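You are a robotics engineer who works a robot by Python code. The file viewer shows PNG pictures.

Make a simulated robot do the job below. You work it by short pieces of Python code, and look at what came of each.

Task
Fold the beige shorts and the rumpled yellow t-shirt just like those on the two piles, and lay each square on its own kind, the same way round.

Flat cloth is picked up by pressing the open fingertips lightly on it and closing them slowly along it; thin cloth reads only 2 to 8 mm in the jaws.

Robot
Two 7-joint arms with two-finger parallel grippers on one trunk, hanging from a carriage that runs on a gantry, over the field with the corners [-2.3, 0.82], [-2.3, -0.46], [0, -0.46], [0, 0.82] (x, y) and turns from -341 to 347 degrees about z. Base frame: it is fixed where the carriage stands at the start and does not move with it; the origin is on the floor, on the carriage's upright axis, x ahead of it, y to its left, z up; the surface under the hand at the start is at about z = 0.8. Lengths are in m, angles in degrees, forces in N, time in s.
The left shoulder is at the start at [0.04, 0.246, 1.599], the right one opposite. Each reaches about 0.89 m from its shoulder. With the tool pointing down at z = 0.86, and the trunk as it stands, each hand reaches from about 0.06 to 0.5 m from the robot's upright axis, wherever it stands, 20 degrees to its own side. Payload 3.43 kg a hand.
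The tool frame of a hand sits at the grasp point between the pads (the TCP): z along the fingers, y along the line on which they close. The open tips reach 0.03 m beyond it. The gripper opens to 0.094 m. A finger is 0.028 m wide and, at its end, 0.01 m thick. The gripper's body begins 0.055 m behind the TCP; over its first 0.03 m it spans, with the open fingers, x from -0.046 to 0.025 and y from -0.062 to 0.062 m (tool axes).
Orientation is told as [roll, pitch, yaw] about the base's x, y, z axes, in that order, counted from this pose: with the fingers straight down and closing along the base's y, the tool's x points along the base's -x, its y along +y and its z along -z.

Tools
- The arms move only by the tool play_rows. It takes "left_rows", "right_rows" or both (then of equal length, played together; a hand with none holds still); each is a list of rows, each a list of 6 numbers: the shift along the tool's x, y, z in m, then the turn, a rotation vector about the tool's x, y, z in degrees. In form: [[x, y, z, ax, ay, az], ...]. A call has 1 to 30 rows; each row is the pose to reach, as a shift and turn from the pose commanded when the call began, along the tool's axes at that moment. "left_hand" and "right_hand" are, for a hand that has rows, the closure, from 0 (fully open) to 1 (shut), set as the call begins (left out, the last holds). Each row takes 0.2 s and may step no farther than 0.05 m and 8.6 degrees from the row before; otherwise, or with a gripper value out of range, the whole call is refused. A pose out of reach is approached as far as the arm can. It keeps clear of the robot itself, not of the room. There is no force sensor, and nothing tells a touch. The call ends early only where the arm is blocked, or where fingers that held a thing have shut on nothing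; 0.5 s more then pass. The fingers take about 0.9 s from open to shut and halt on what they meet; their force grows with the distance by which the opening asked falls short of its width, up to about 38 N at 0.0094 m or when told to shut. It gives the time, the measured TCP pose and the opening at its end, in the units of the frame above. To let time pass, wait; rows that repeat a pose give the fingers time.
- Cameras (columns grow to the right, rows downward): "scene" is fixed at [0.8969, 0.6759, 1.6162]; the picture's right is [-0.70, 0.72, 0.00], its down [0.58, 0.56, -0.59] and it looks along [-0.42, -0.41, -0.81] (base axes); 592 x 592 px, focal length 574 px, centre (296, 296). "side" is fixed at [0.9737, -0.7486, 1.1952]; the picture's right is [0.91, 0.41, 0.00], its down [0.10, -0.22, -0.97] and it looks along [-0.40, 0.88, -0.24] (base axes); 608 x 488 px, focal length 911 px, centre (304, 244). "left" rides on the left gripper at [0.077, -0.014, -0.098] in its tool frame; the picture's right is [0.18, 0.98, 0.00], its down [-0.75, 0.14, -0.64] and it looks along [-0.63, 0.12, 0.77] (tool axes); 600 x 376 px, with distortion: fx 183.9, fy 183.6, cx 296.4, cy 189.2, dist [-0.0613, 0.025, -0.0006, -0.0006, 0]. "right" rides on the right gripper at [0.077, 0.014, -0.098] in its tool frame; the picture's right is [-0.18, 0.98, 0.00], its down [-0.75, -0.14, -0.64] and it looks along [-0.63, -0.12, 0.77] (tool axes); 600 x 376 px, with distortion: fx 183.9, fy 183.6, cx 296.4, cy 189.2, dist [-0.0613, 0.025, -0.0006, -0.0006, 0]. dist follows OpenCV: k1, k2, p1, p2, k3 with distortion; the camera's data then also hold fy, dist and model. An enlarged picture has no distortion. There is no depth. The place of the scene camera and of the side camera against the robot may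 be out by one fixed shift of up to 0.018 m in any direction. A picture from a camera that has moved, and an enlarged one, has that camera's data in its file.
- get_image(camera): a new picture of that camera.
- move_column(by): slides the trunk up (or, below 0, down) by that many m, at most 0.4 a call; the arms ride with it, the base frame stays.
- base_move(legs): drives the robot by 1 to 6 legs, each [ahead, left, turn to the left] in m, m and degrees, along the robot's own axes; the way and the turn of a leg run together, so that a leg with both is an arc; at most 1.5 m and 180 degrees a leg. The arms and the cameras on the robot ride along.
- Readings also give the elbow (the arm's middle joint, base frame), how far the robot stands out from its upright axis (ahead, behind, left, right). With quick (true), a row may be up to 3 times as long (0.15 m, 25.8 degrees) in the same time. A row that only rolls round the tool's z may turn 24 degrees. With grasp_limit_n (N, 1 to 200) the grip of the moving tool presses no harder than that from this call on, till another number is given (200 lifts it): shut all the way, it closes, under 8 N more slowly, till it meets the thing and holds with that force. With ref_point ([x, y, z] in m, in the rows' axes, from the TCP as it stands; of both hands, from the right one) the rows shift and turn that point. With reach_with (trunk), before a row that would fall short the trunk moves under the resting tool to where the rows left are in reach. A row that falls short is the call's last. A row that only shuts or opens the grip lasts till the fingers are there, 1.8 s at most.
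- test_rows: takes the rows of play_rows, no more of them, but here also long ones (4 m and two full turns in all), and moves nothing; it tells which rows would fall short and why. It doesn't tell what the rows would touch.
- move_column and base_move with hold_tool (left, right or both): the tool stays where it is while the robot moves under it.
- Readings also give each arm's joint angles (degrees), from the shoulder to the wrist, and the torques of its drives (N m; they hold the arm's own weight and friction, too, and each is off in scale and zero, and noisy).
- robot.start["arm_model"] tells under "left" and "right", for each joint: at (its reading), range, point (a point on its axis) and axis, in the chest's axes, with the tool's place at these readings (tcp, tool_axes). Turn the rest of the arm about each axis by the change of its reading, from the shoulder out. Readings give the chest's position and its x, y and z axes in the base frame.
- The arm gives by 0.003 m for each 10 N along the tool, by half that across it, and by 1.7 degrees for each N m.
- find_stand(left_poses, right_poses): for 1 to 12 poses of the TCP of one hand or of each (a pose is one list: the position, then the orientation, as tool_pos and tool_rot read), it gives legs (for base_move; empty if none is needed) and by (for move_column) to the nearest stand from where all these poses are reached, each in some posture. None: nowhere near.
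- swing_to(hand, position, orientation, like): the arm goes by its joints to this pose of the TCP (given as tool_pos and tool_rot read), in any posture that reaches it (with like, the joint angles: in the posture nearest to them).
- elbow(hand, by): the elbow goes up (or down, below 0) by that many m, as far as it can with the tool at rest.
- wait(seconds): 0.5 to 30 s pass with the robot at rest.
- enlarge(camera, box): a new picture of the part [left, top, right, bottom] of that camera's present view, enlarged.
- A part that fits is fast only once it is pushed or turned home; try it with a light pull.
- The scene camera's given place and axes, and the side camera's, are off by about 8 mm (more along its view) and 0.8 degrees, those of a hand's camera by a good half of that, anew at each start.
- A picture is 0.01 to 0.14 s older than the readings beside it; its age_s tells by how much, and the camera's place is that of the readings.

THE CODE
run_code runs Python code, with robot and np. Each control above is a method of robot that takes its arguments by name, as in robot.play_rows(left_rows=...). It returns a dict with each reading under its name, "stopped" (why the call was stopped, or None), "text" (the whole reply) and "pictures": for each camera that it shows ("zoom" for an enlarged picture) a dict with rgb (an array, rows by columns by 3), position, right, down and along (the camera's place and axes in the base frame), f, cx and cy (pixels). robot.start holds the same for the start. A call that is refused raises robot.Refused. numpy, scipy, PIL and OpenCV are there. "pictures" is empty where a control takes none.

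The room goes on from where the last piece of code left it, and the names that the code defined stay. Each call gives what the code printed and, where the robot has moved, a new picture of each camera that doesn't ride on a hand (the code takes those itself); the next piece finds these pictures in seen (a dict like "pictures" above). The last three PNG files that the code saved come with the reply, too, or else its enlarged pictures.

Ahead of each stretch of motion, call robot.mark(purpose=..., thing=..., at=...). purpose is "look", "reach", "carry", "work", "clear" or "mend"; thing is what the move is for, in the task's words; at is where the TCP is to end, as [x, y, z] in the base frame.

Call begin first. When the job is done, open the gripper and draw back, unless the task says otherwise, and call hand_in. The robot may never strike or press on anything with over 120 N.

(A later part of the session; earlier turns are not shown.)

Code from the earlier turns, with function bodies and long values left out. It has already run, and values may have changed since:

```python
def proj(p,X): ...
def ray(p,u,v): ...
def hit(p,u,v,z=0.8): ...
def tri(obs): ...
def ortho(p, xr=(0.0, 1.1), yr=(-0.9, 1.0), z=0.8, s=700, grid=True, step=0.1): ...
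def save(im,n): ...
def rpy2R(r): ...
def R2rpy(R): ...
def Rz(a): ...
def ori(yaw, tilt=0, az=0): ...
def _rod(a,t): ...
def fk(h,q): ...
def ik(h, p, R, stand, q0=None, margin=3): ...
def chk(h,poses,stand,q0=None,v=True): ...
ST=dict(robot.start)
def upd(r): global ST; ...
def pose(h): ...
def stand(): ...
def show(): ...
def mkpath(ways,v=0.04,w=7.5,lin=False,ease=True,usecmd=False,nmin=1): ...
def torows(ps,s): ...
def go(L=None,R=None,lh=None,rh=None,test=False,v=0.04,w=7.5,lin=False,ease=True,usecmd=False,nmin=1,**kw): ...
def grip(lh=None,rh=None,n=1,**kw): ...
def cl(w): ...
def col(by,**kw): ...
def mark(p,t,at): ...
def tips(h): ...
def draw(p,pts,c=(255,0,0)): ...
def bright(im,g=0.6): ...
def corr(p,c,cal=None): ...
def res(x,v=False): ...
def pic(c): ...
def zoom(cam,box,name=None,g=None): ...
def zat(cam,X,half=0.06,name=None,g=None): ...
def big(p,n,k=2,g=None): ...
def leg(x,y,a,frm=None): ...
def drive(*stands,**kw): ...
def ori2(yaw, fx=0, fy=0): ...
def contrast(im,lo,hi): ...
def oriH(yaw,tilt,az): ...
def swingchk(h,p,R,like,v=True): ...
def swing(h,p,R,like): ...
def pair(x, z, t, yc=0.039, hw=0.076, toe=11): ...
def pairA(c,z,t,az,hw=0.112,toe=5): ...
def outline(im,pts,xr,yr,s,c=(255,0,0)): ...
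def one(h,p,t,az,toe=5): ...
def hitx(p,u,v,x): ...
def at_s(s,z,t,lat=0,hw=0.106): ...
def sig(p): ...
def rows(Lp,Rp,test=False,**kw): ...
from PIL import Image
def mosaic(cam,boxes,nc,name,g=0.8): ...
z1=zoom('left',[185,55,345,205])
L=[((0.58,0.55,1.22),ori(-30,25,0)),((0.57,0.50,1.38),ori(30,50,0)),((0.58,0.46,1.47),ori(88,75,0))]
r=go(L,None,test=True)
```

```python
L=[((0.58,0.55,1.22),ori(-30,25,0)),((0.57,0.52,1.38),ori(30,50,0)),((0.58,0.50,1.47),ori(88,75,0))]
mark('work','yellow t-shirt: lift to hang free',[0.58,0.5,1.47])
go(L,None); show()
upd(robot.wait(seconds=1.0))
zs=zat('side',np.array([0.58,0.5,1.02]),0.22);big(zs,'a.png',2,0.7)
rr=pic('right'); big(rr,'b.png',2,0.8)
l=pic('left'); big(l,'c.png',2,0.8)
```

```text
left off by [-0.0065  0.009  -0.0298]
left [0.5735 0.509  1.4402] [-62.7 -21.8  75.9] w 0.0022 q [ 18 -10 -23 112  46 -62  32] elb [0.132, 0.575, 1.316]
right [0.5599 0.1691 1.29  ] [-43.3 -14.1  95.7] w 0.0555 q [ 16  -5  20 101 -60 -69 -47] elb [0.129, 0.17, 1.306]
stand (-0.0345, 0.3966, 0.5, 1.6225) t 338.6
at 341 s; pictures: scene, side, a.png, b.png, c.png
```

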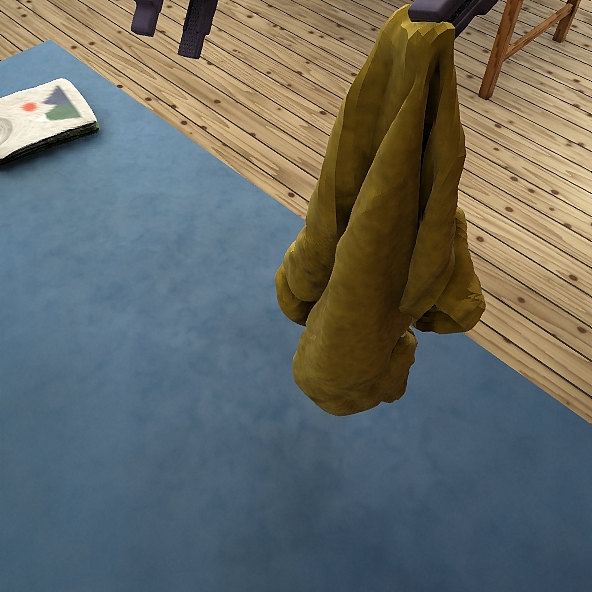

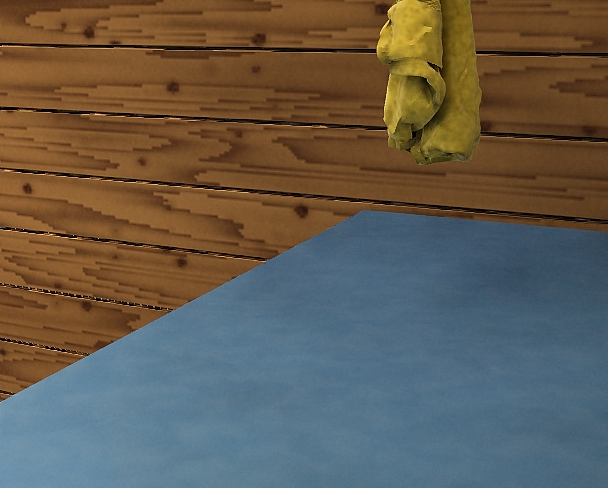

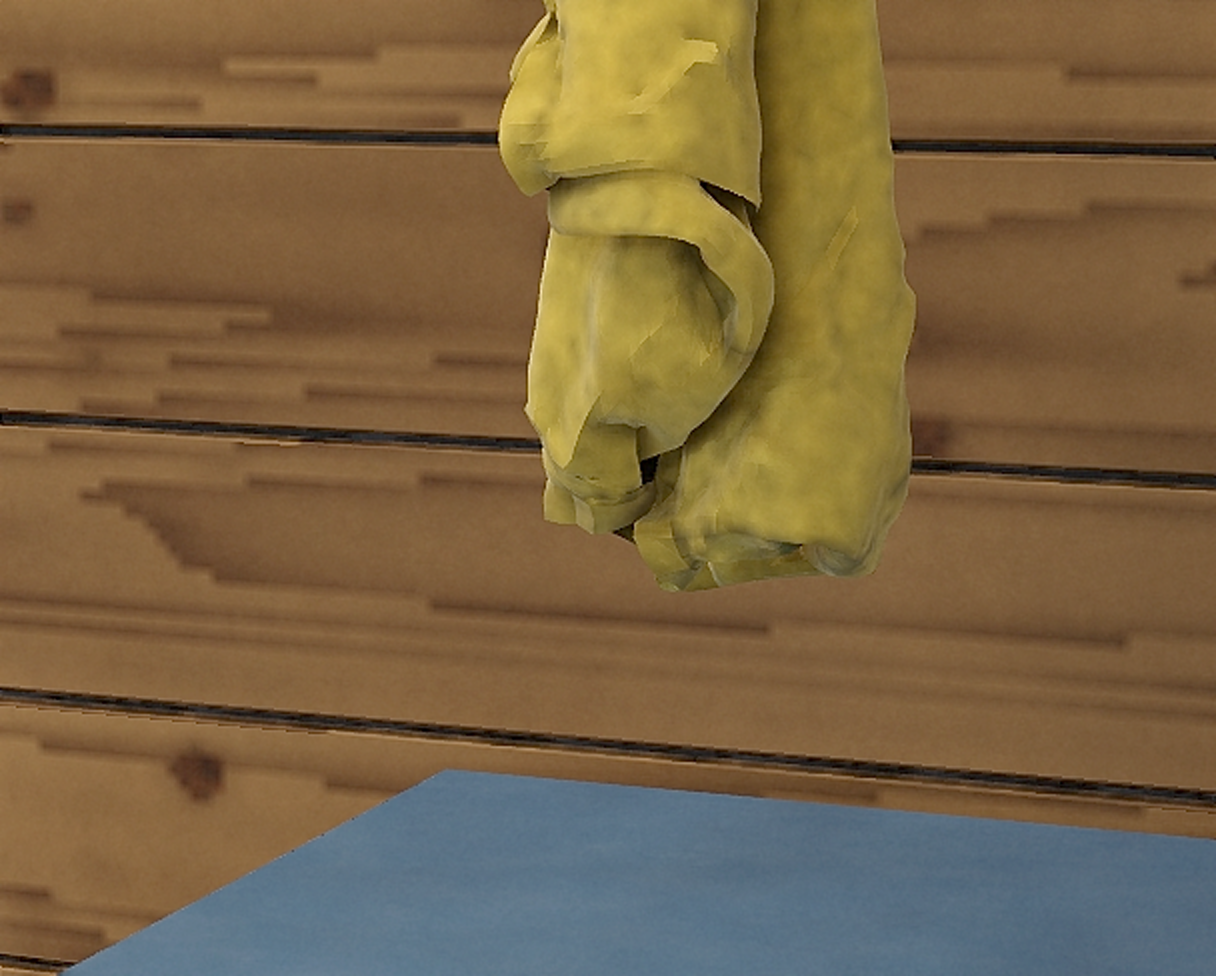

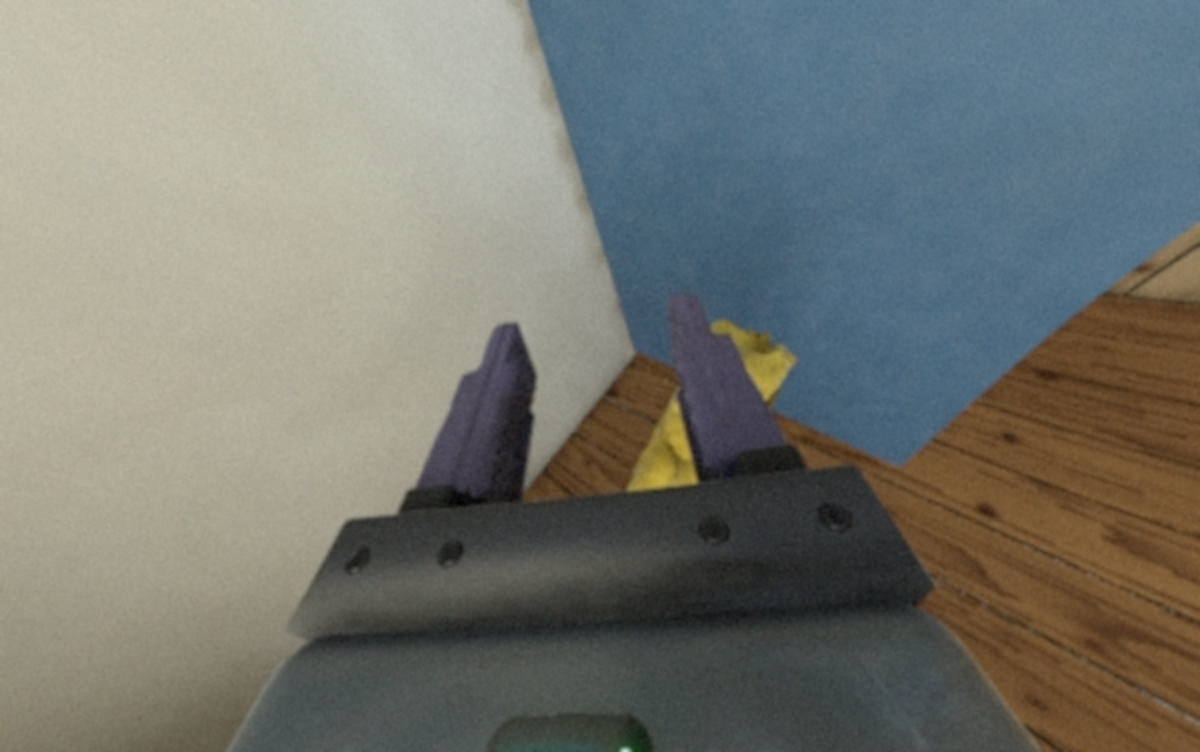

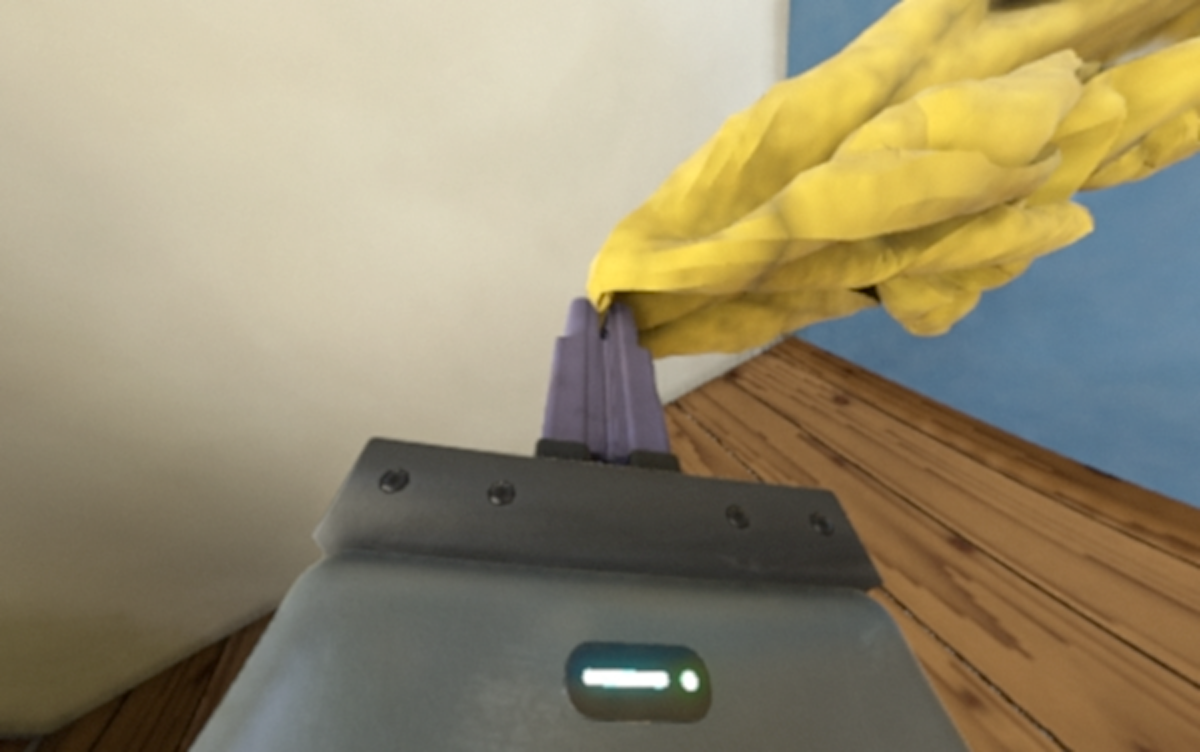

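```python
show()
ps1=mosaic('scene',[[260,0,400,140],[400,0,540,140],[260,140,400,280],[400,140,540,280],[260,280,400,420],[400,280,540,420]],2,'a.png',0.55)
ps2=mosaic('side',[[375,0,485,88],[375,88,485,176]],1,'b.png',0.6)
z1=zoom('left',[340,0,600,190]); big(z1,'c.png',2,0.8)
```

```text
left [0.5735 0.5088 1.4399] [-62.6 -21.9  75.8] w 0.0022 q [ 18 -10 -23 112  46 -62  32] elb [0.132, 0.576, 1.316]
right [0.5598 0.1689 1.2899] [-43.3 -14.1  95.7] w 0.0555 q [ 16  -5  20 101 -60 -69 -47] elb [0.129, 0.17, 1.306]
stand (-0.0345, 0.3965, 0.5, 1.6225) t 339.6
at 341 s; pictures: a.png, b.png, c.png
```

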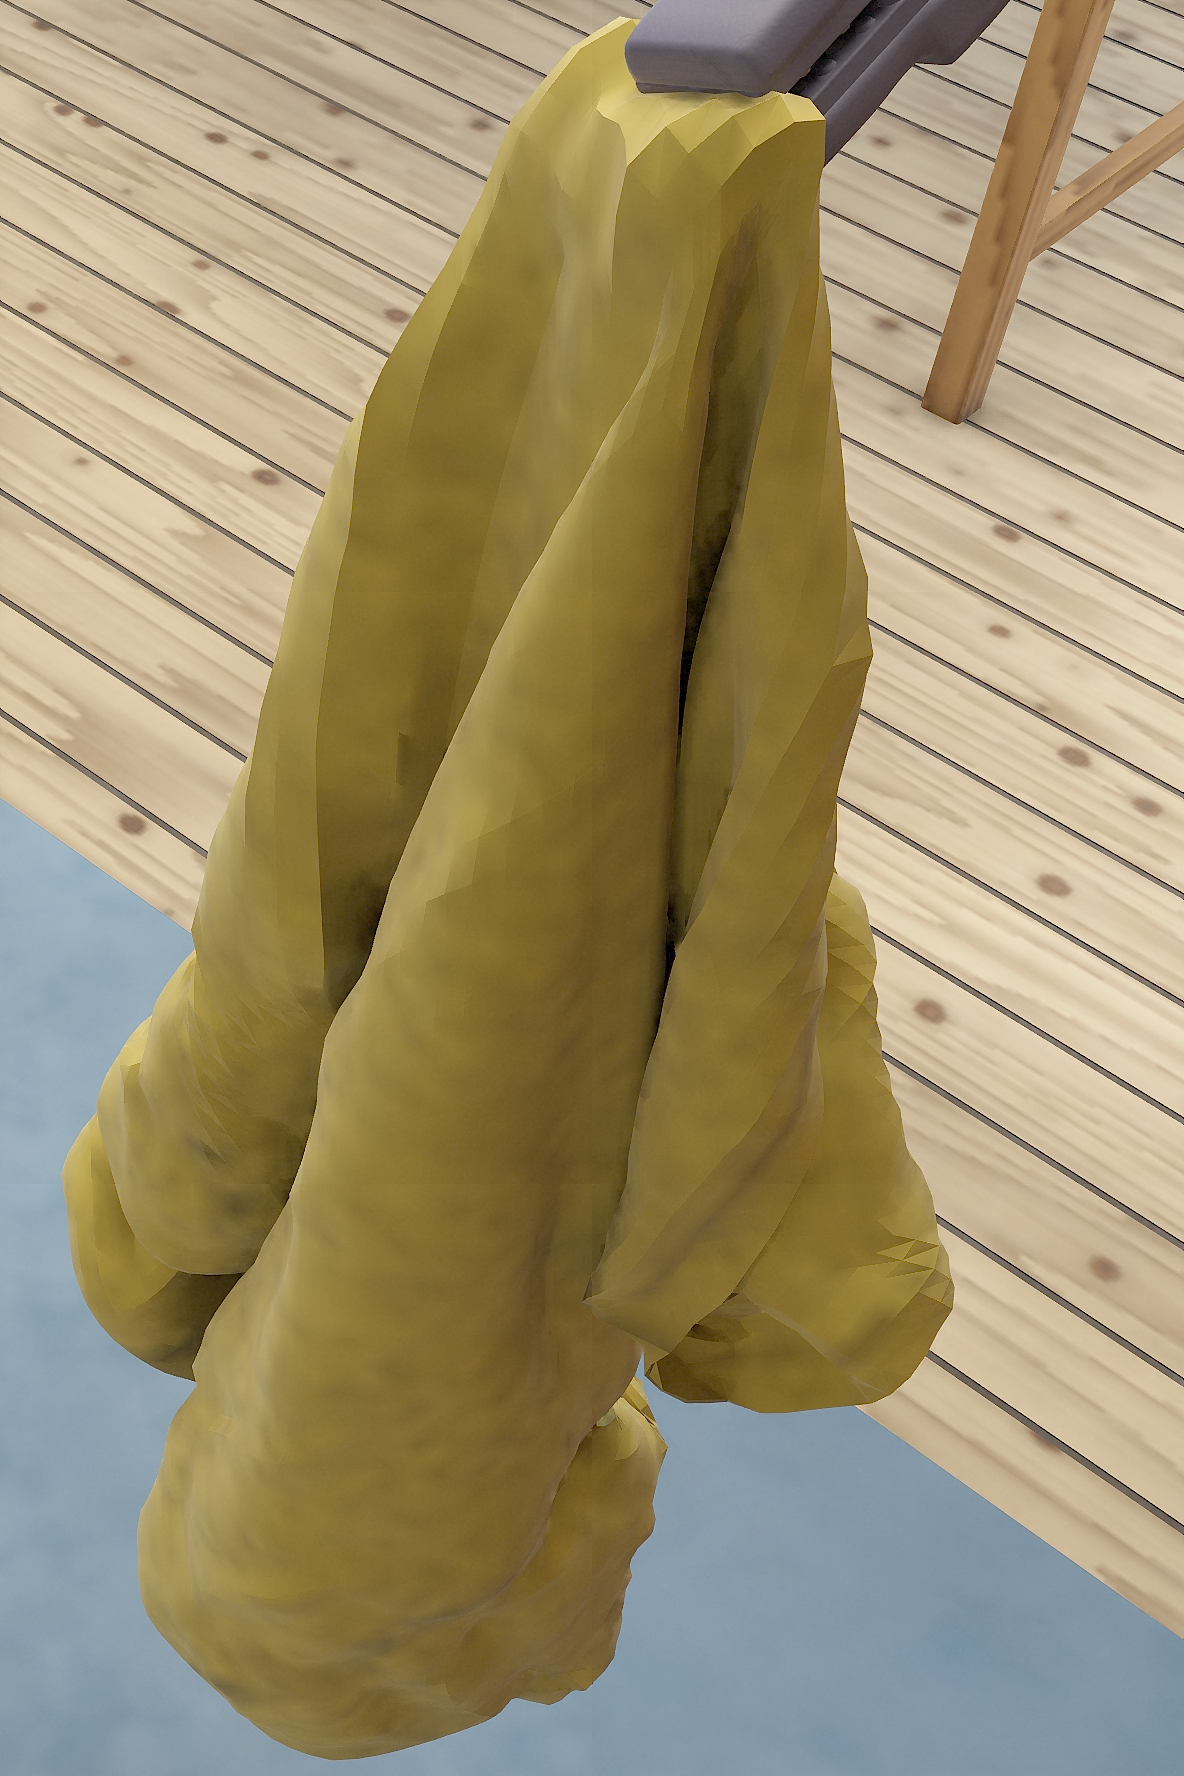

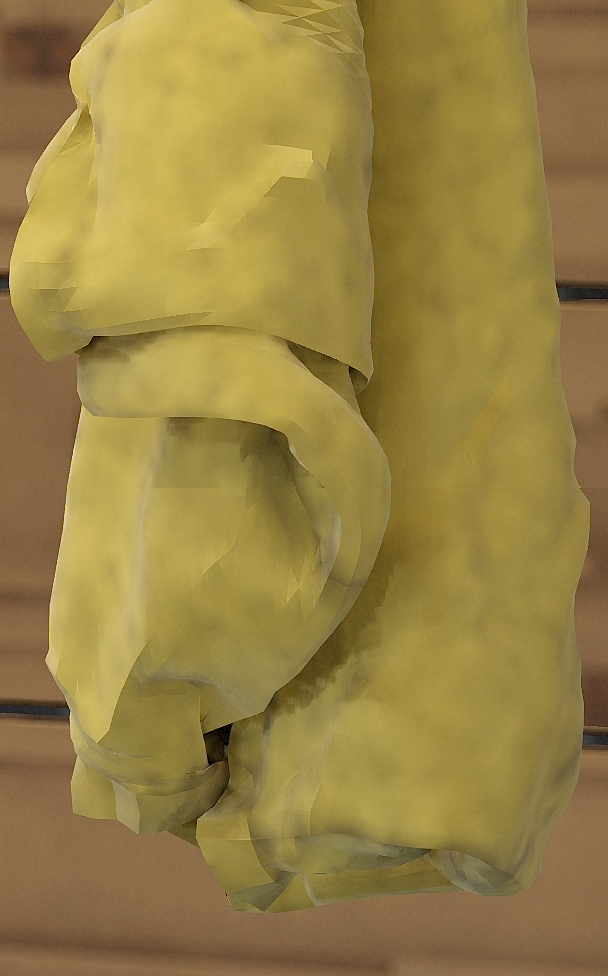

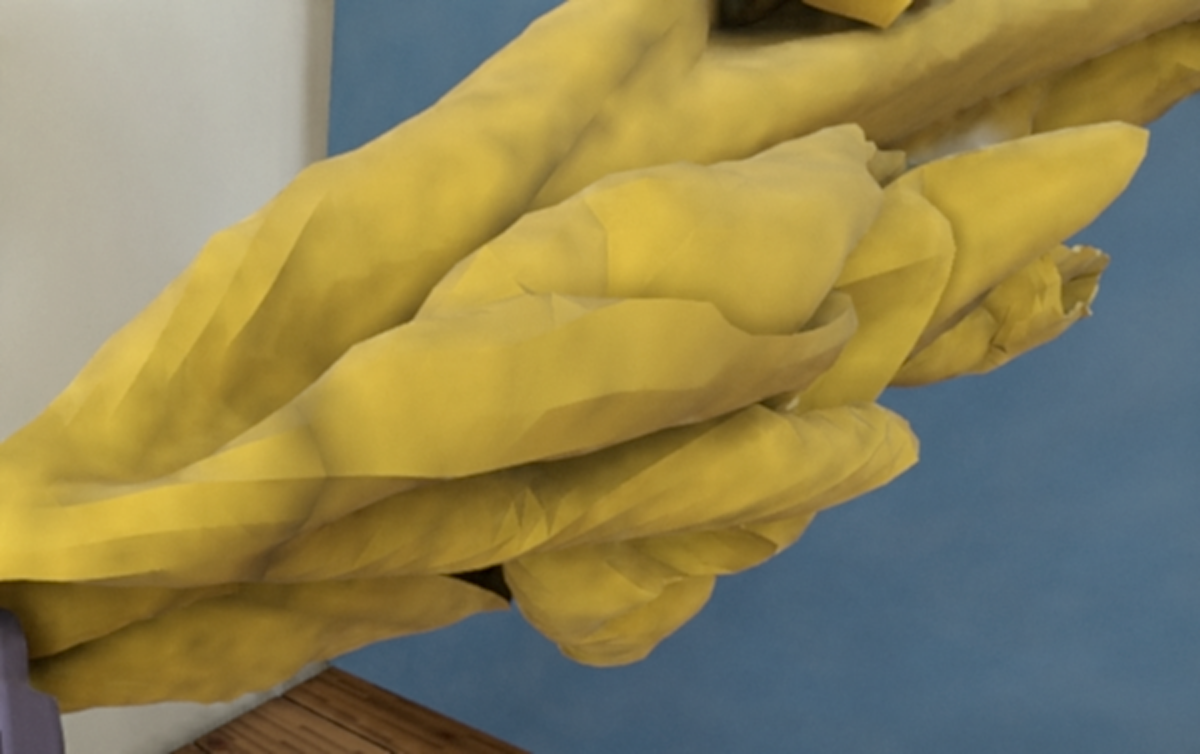

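```python
mark('reach','yellow t-shirt shoulder (bring it down to the right hand)',[0.573,0.509,1.285])
col(-0.155); show()
ps2=mosaic('side',[[360,0,485,100],[360,100,485,200],[360,200,485,300]],1,'a.png',0.6)
ps1=mosaic('scene',[[290,180,410,300],[410,180,530,300],[290,300,410,420],[410,300,530,420],[290,420,410,540],[410,420,530,540]],2,'b.png',0.55)
rr=pic('right'); big(rr,'c.png',2,0.8)
```

```text
left [0.5731 0.5082 1.2861] [-62.6 -21.9  75.8] w 0.0022 q [ 18 -10 -24 112  46 -62  32] elb [0.133, 0.576, 1.161]
right [0.5596 0.1691 1.1355] [-43.3 -14.1  95.7] w 0.0555 q [ 16  -5  20 102 -60 -69 -47] elb [0.129, 0.17, 1.15]
stand (-0.0345, 0.3965, 0.5, 1.467) t 343.3
at 344 s; pictures: scene, side, a.png, b.png, c.png
```

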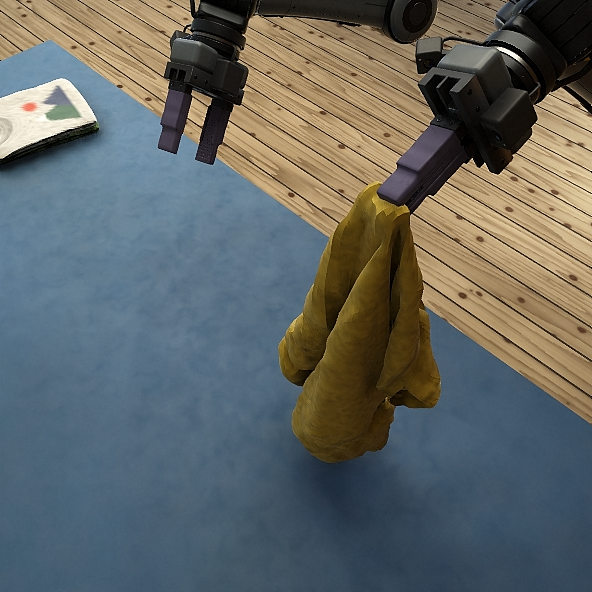

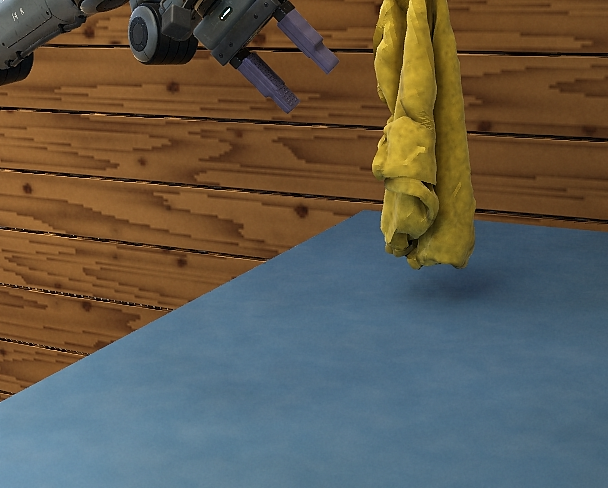

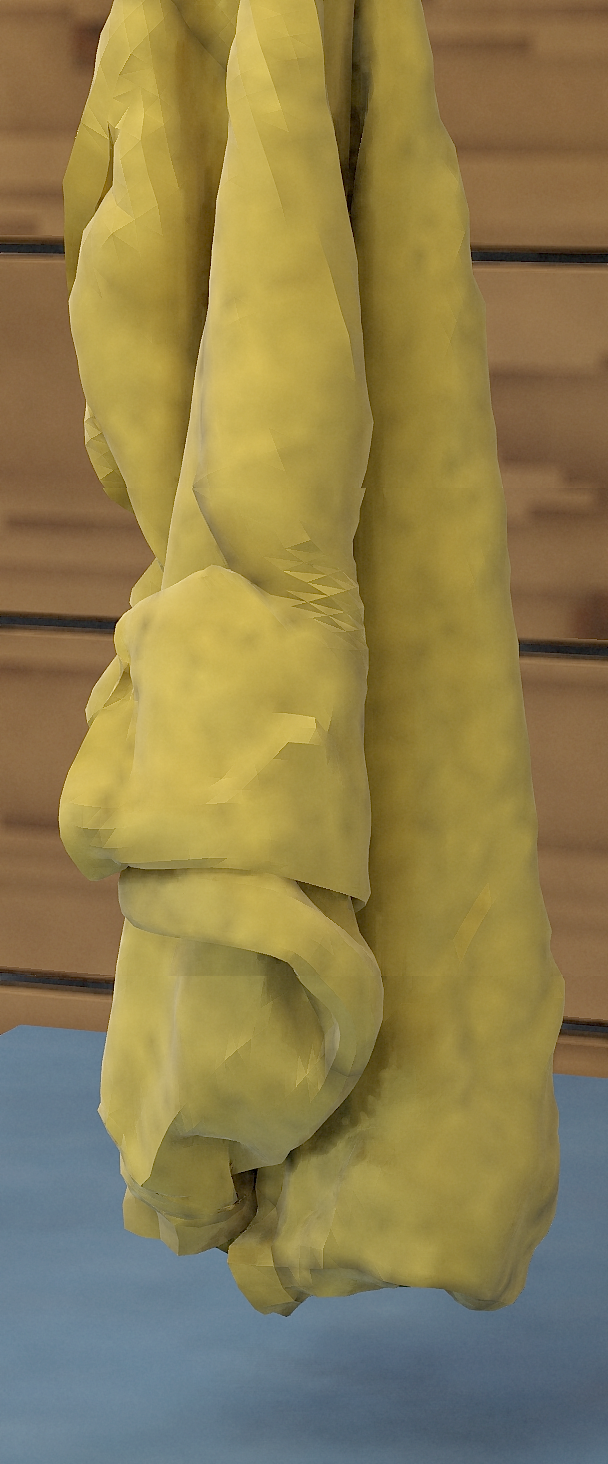

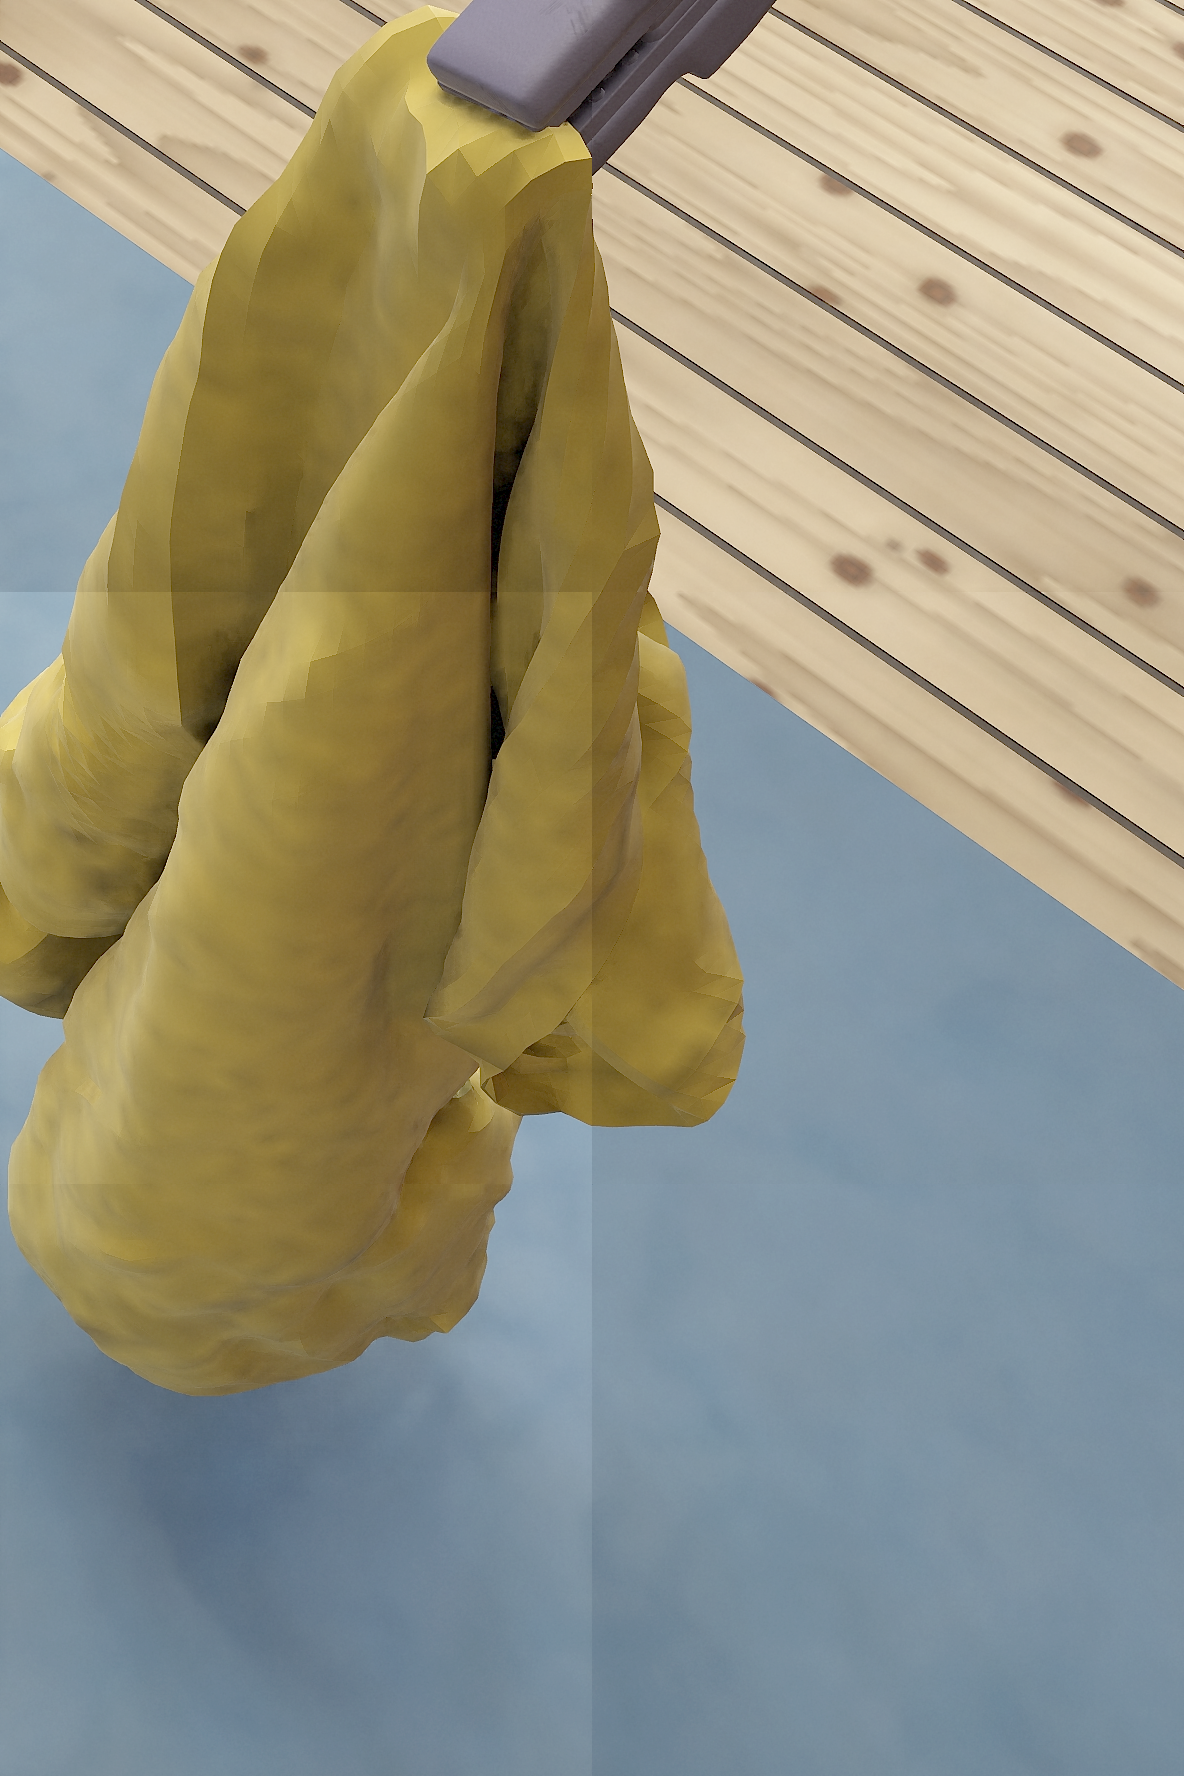

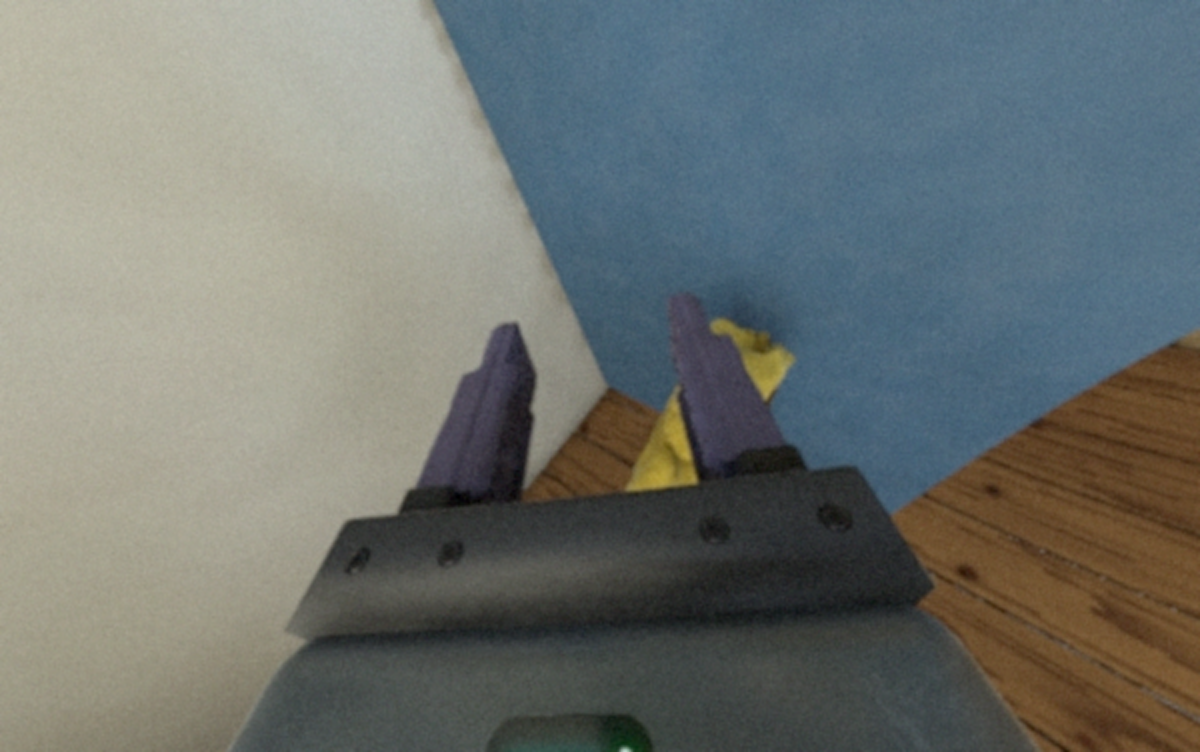

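```python
print(tri([(ps2[1],365,905-488),(ps1[2],130,935-592)]))
for u,v in ((60,820),(120,620),(120,880),(215,567),(150,1180)):
    p=ps2[v//488];d=ray(p,u,v%488);t=(0.46-p['position'][1])/d[1];print((u,v),p['position']+t*d)
R=[((0.47,0.27,1.05),oriH(45,65,28)),((0.46,0.385,0.99),oriH(0,82,35))]
r=go(None,R,test=True)
chk('right',R,stand(),ST['right_joint angles'])
if 'every row' in r['text']:
    mark('reach','yellow t-shirt shoulder',[0.46,0.385,0.99])
    go(None,R,rh=cl(0.05)); show()
    rr=pic('right'); big(rr,'a.png',2,0.8)
    z2=zat('right',np.array([0.56,0.46,0.98]),0.09); big(z2,'b.png',2,0.7)
```

```text
(array([0.6307, 0.4625, 0.9661]), [array([-18.5,  -9.6]), array([-11.3,  20. ])])
(60, 820) [0.5455 0.46   0.9825]
(120, 620) [0.5626 0.46   1.0409]
(120, 880) [0.5641 0.46   0.9663]
(215, 567) [0.5904 0.46   1.057 ]
(150, 1180) [0.5751 0.46   0.8789]
12 rows; every row is in reach
right [0.47 0.27 1.05] q [-11 -18  16 107 -42 -36 -56] err 0.000 0.0 elbow [-0.02  0.25  1.14]
right [0.46  0.385 0.99 ] q [ -9 -20  11  82 -43  -6 -27] err 0.000 0.0 elbow [-0.01  0.26  1.15]
left [0.5734 0.5082 1.2854] [-62.6 -21.9  75.8] w 0.0022 q [ 18 -10 -24 112  46 -62  32] elb [0.133, 0.576, 1.161]
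right [0.4608 0.3849 0.9896] [ -1.  -81.8  35.8] w 0.0496 q [-10 -10  -2  84 -31   0 -17] elb [-0.021, 0.212, 1.133]
stand (-0.0345, 0.3965, 0.5, 1.4671) t 346.5
at 347 s; pictures: scene, side, a.png, b.png
```

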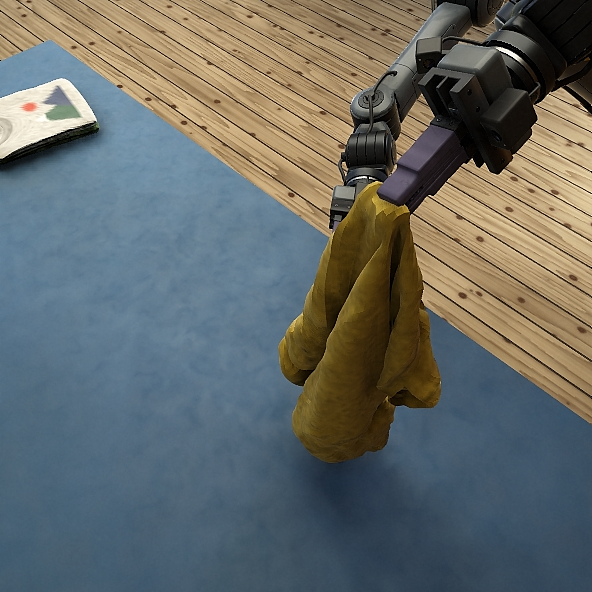

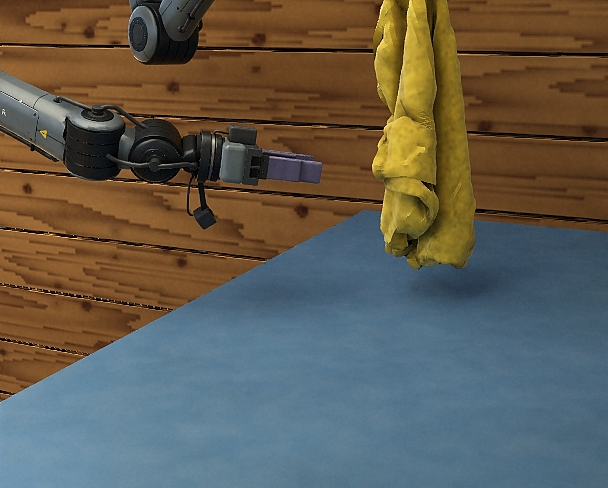

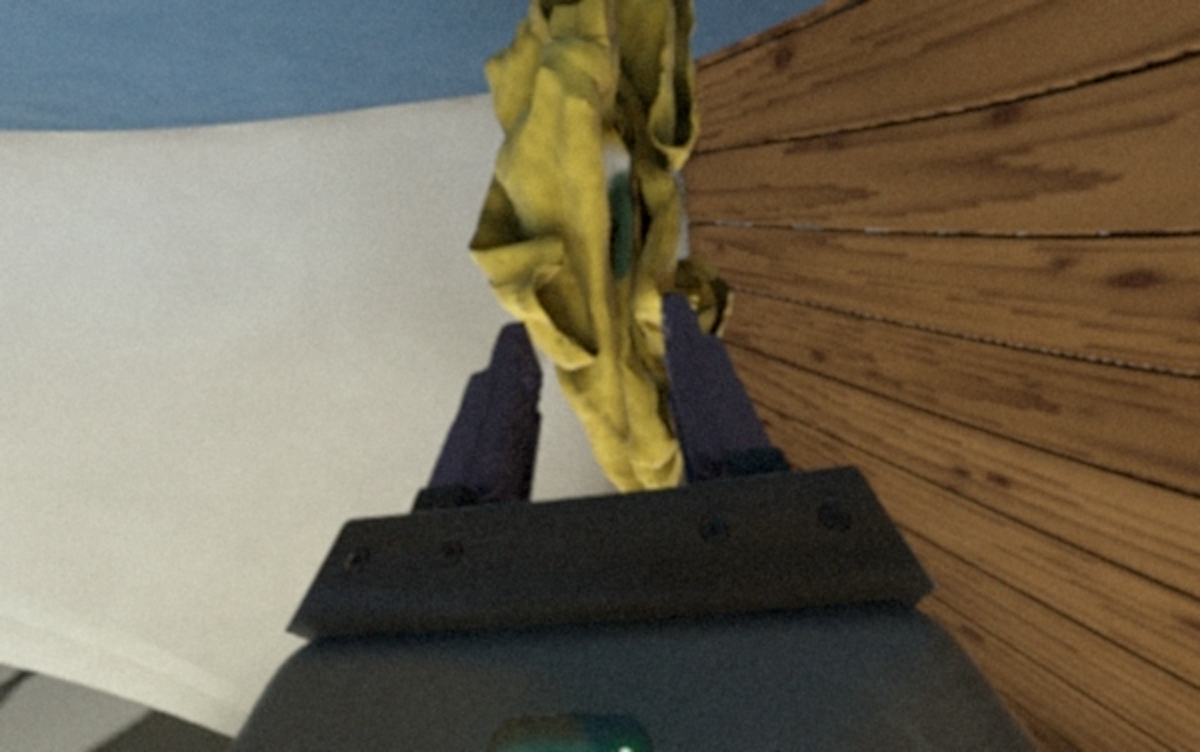

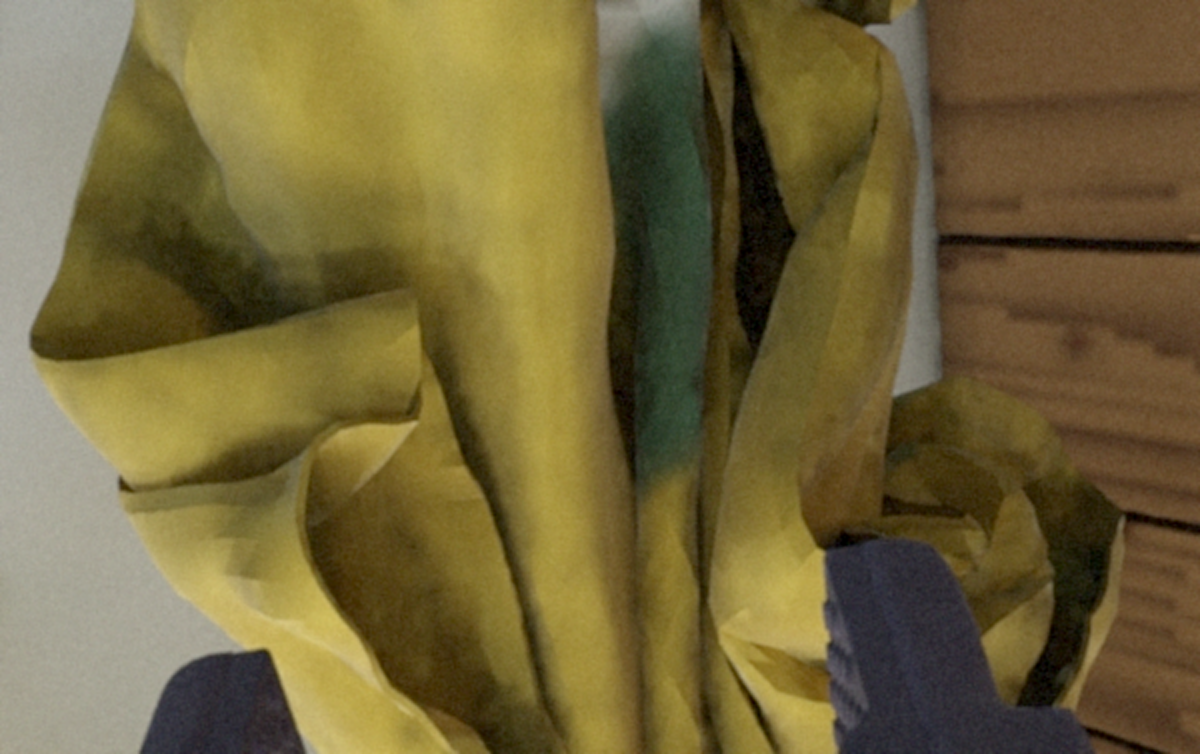

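```python
def zflip(cam,box,name,k=2,g=0.7):
    z=zoom(cam,box);a=(255*(z['rgb']/255.)**g).astype(np.uint8)[::-1,::-1]
    Image.fromarray(a).resize((a.shape[1]*k,a.shape[0]*k),Image.LANCZOS).save(name);return z
za=zflip('right',[215,0,375,100],'a.png')
zb=zflip('right',[215,90,375,190],'b.png')
zc=zflip('right',[215,0,375,250],'c.png',3)
```

```text
at 347 s; pictures: a.png, b.png, c.png
```

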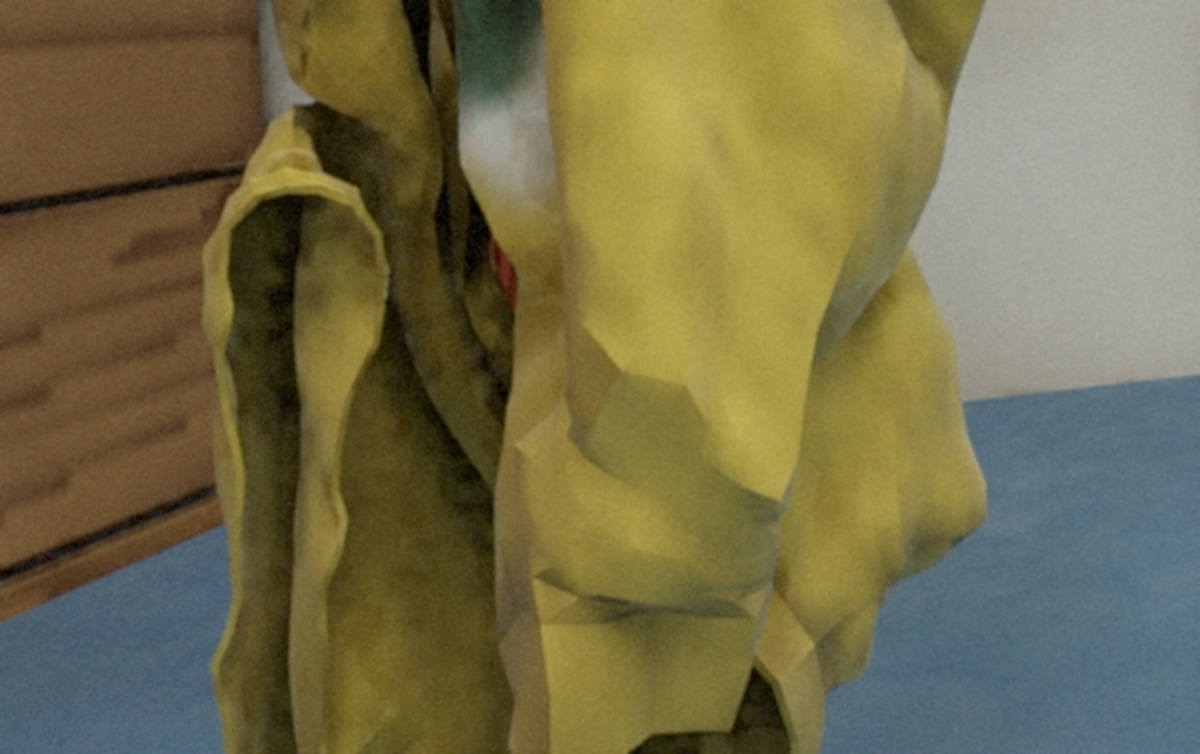

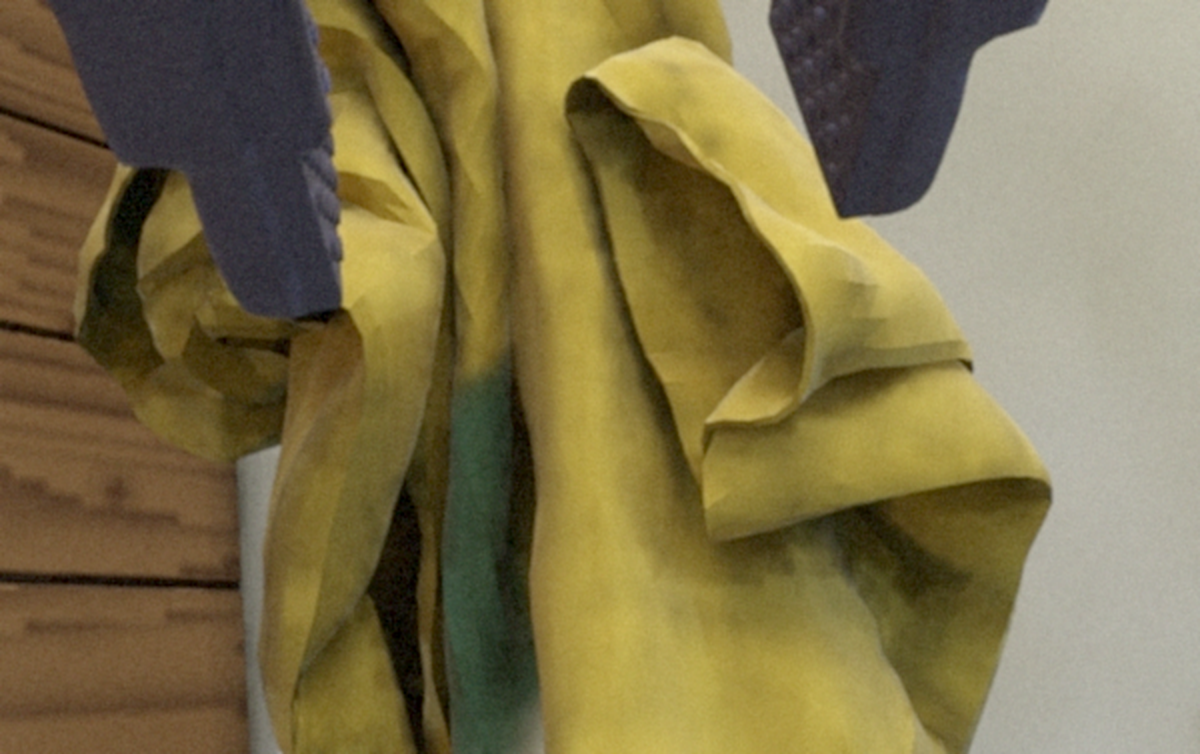

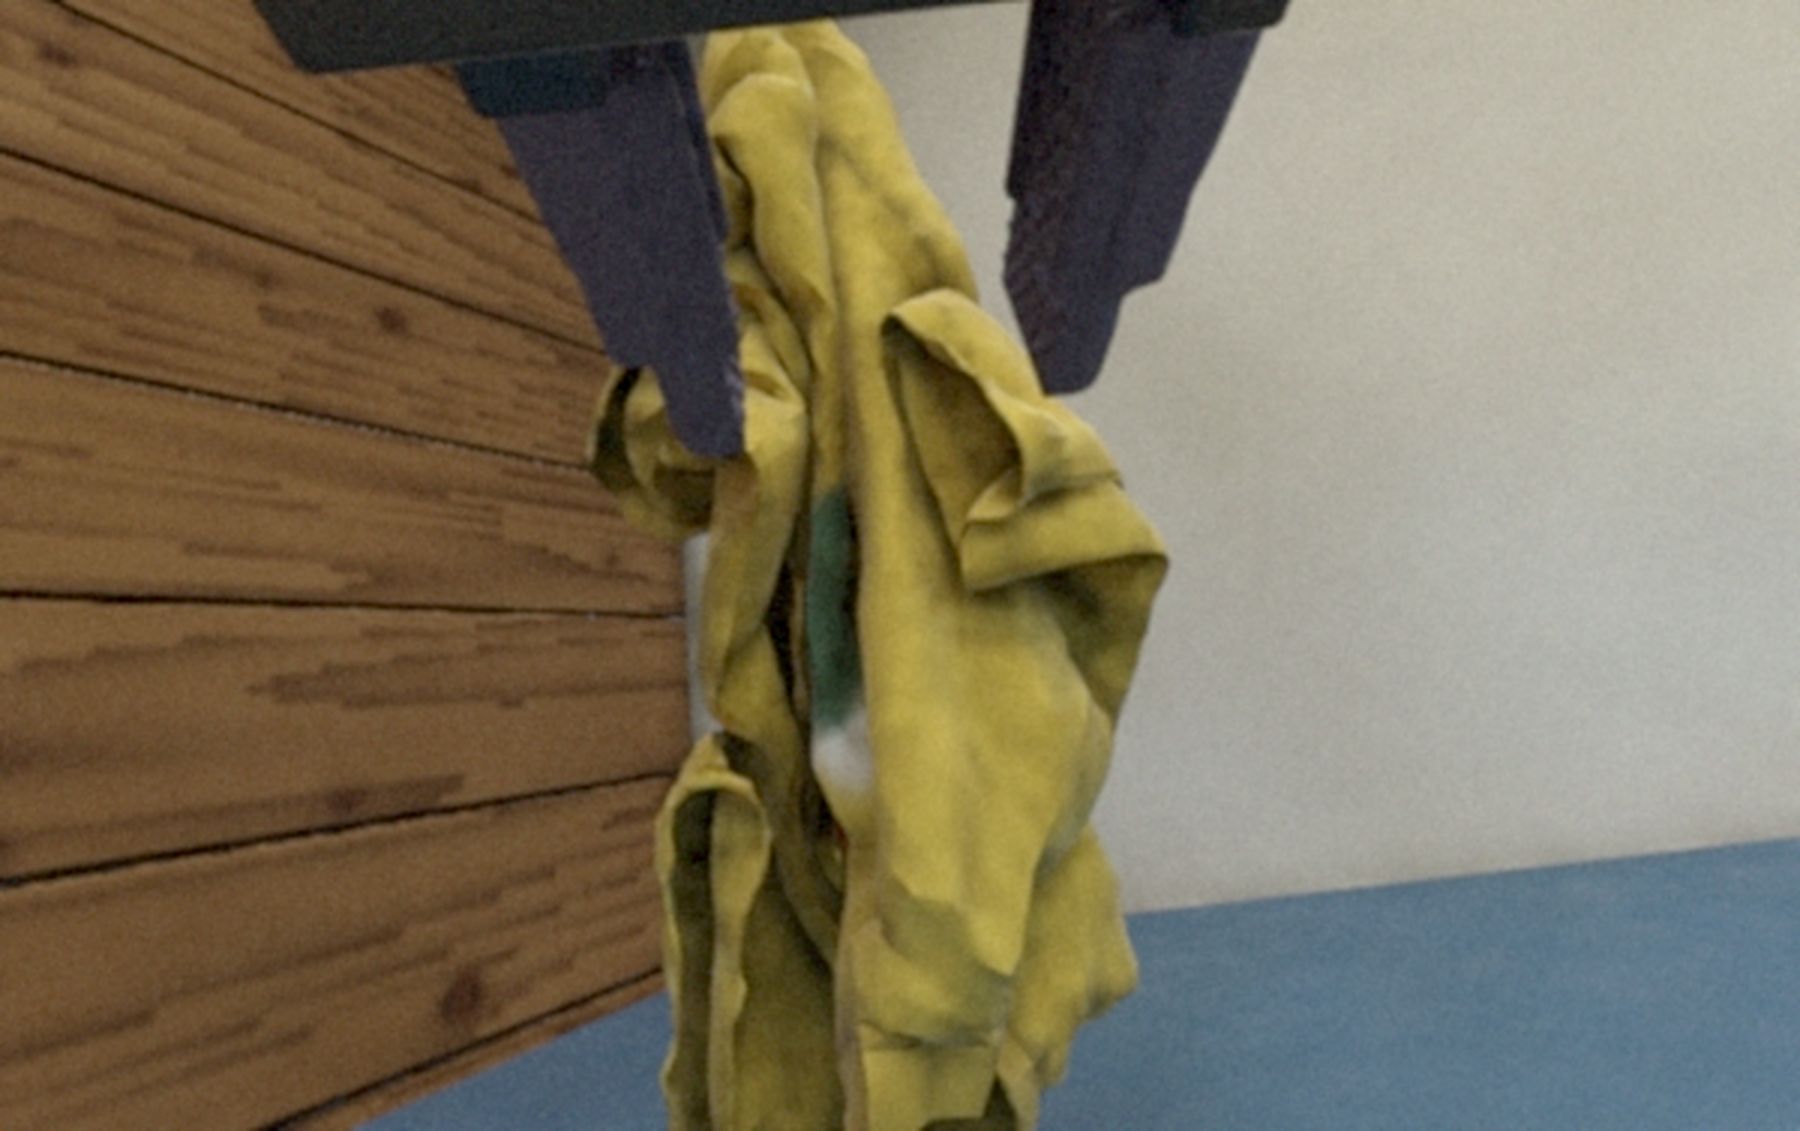

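```python
pL,RL=pose('left');print(RL[:,2],RL[:,0])
L=[((0.565,0.47,1.49),Rz(-60)@RL)]
r=go(L,None,test=True)
chk('left',L,stand(),ST['left_joint angles'])
L2=[((0.565,0.47,1.49),oriH(75,85,-50))]
print(L2[0][1][:,2],L2[0][1][:,0]); r2=go(L2,None,test=True);chk('left',L2,stand(),ST['left_joint angles'])
```

```text
[ 0.9028 -0.0514 -0.427 ] [-0.2276 -0.8995 -0.373 ]
10 rows; every row is in reach
left [0.565 0.47  1.49 ] q [  54  -20   -6  100   72 -112  -31] err 0.025 15.1 elbow [0.28 0.53 1.3 ]
[ 0.6403 -0.7631 -0.0872] [-0.7544 -0.6036 -0.2578]
8 rows; every row is in reach
left [0.565 0.47  1.49 ] q [  50  -20   -5  113   81 -112  -22] err 0.030 10.9 elbow [0.27 0.53 1.29]
at 347 s; pictures: scene, side
```

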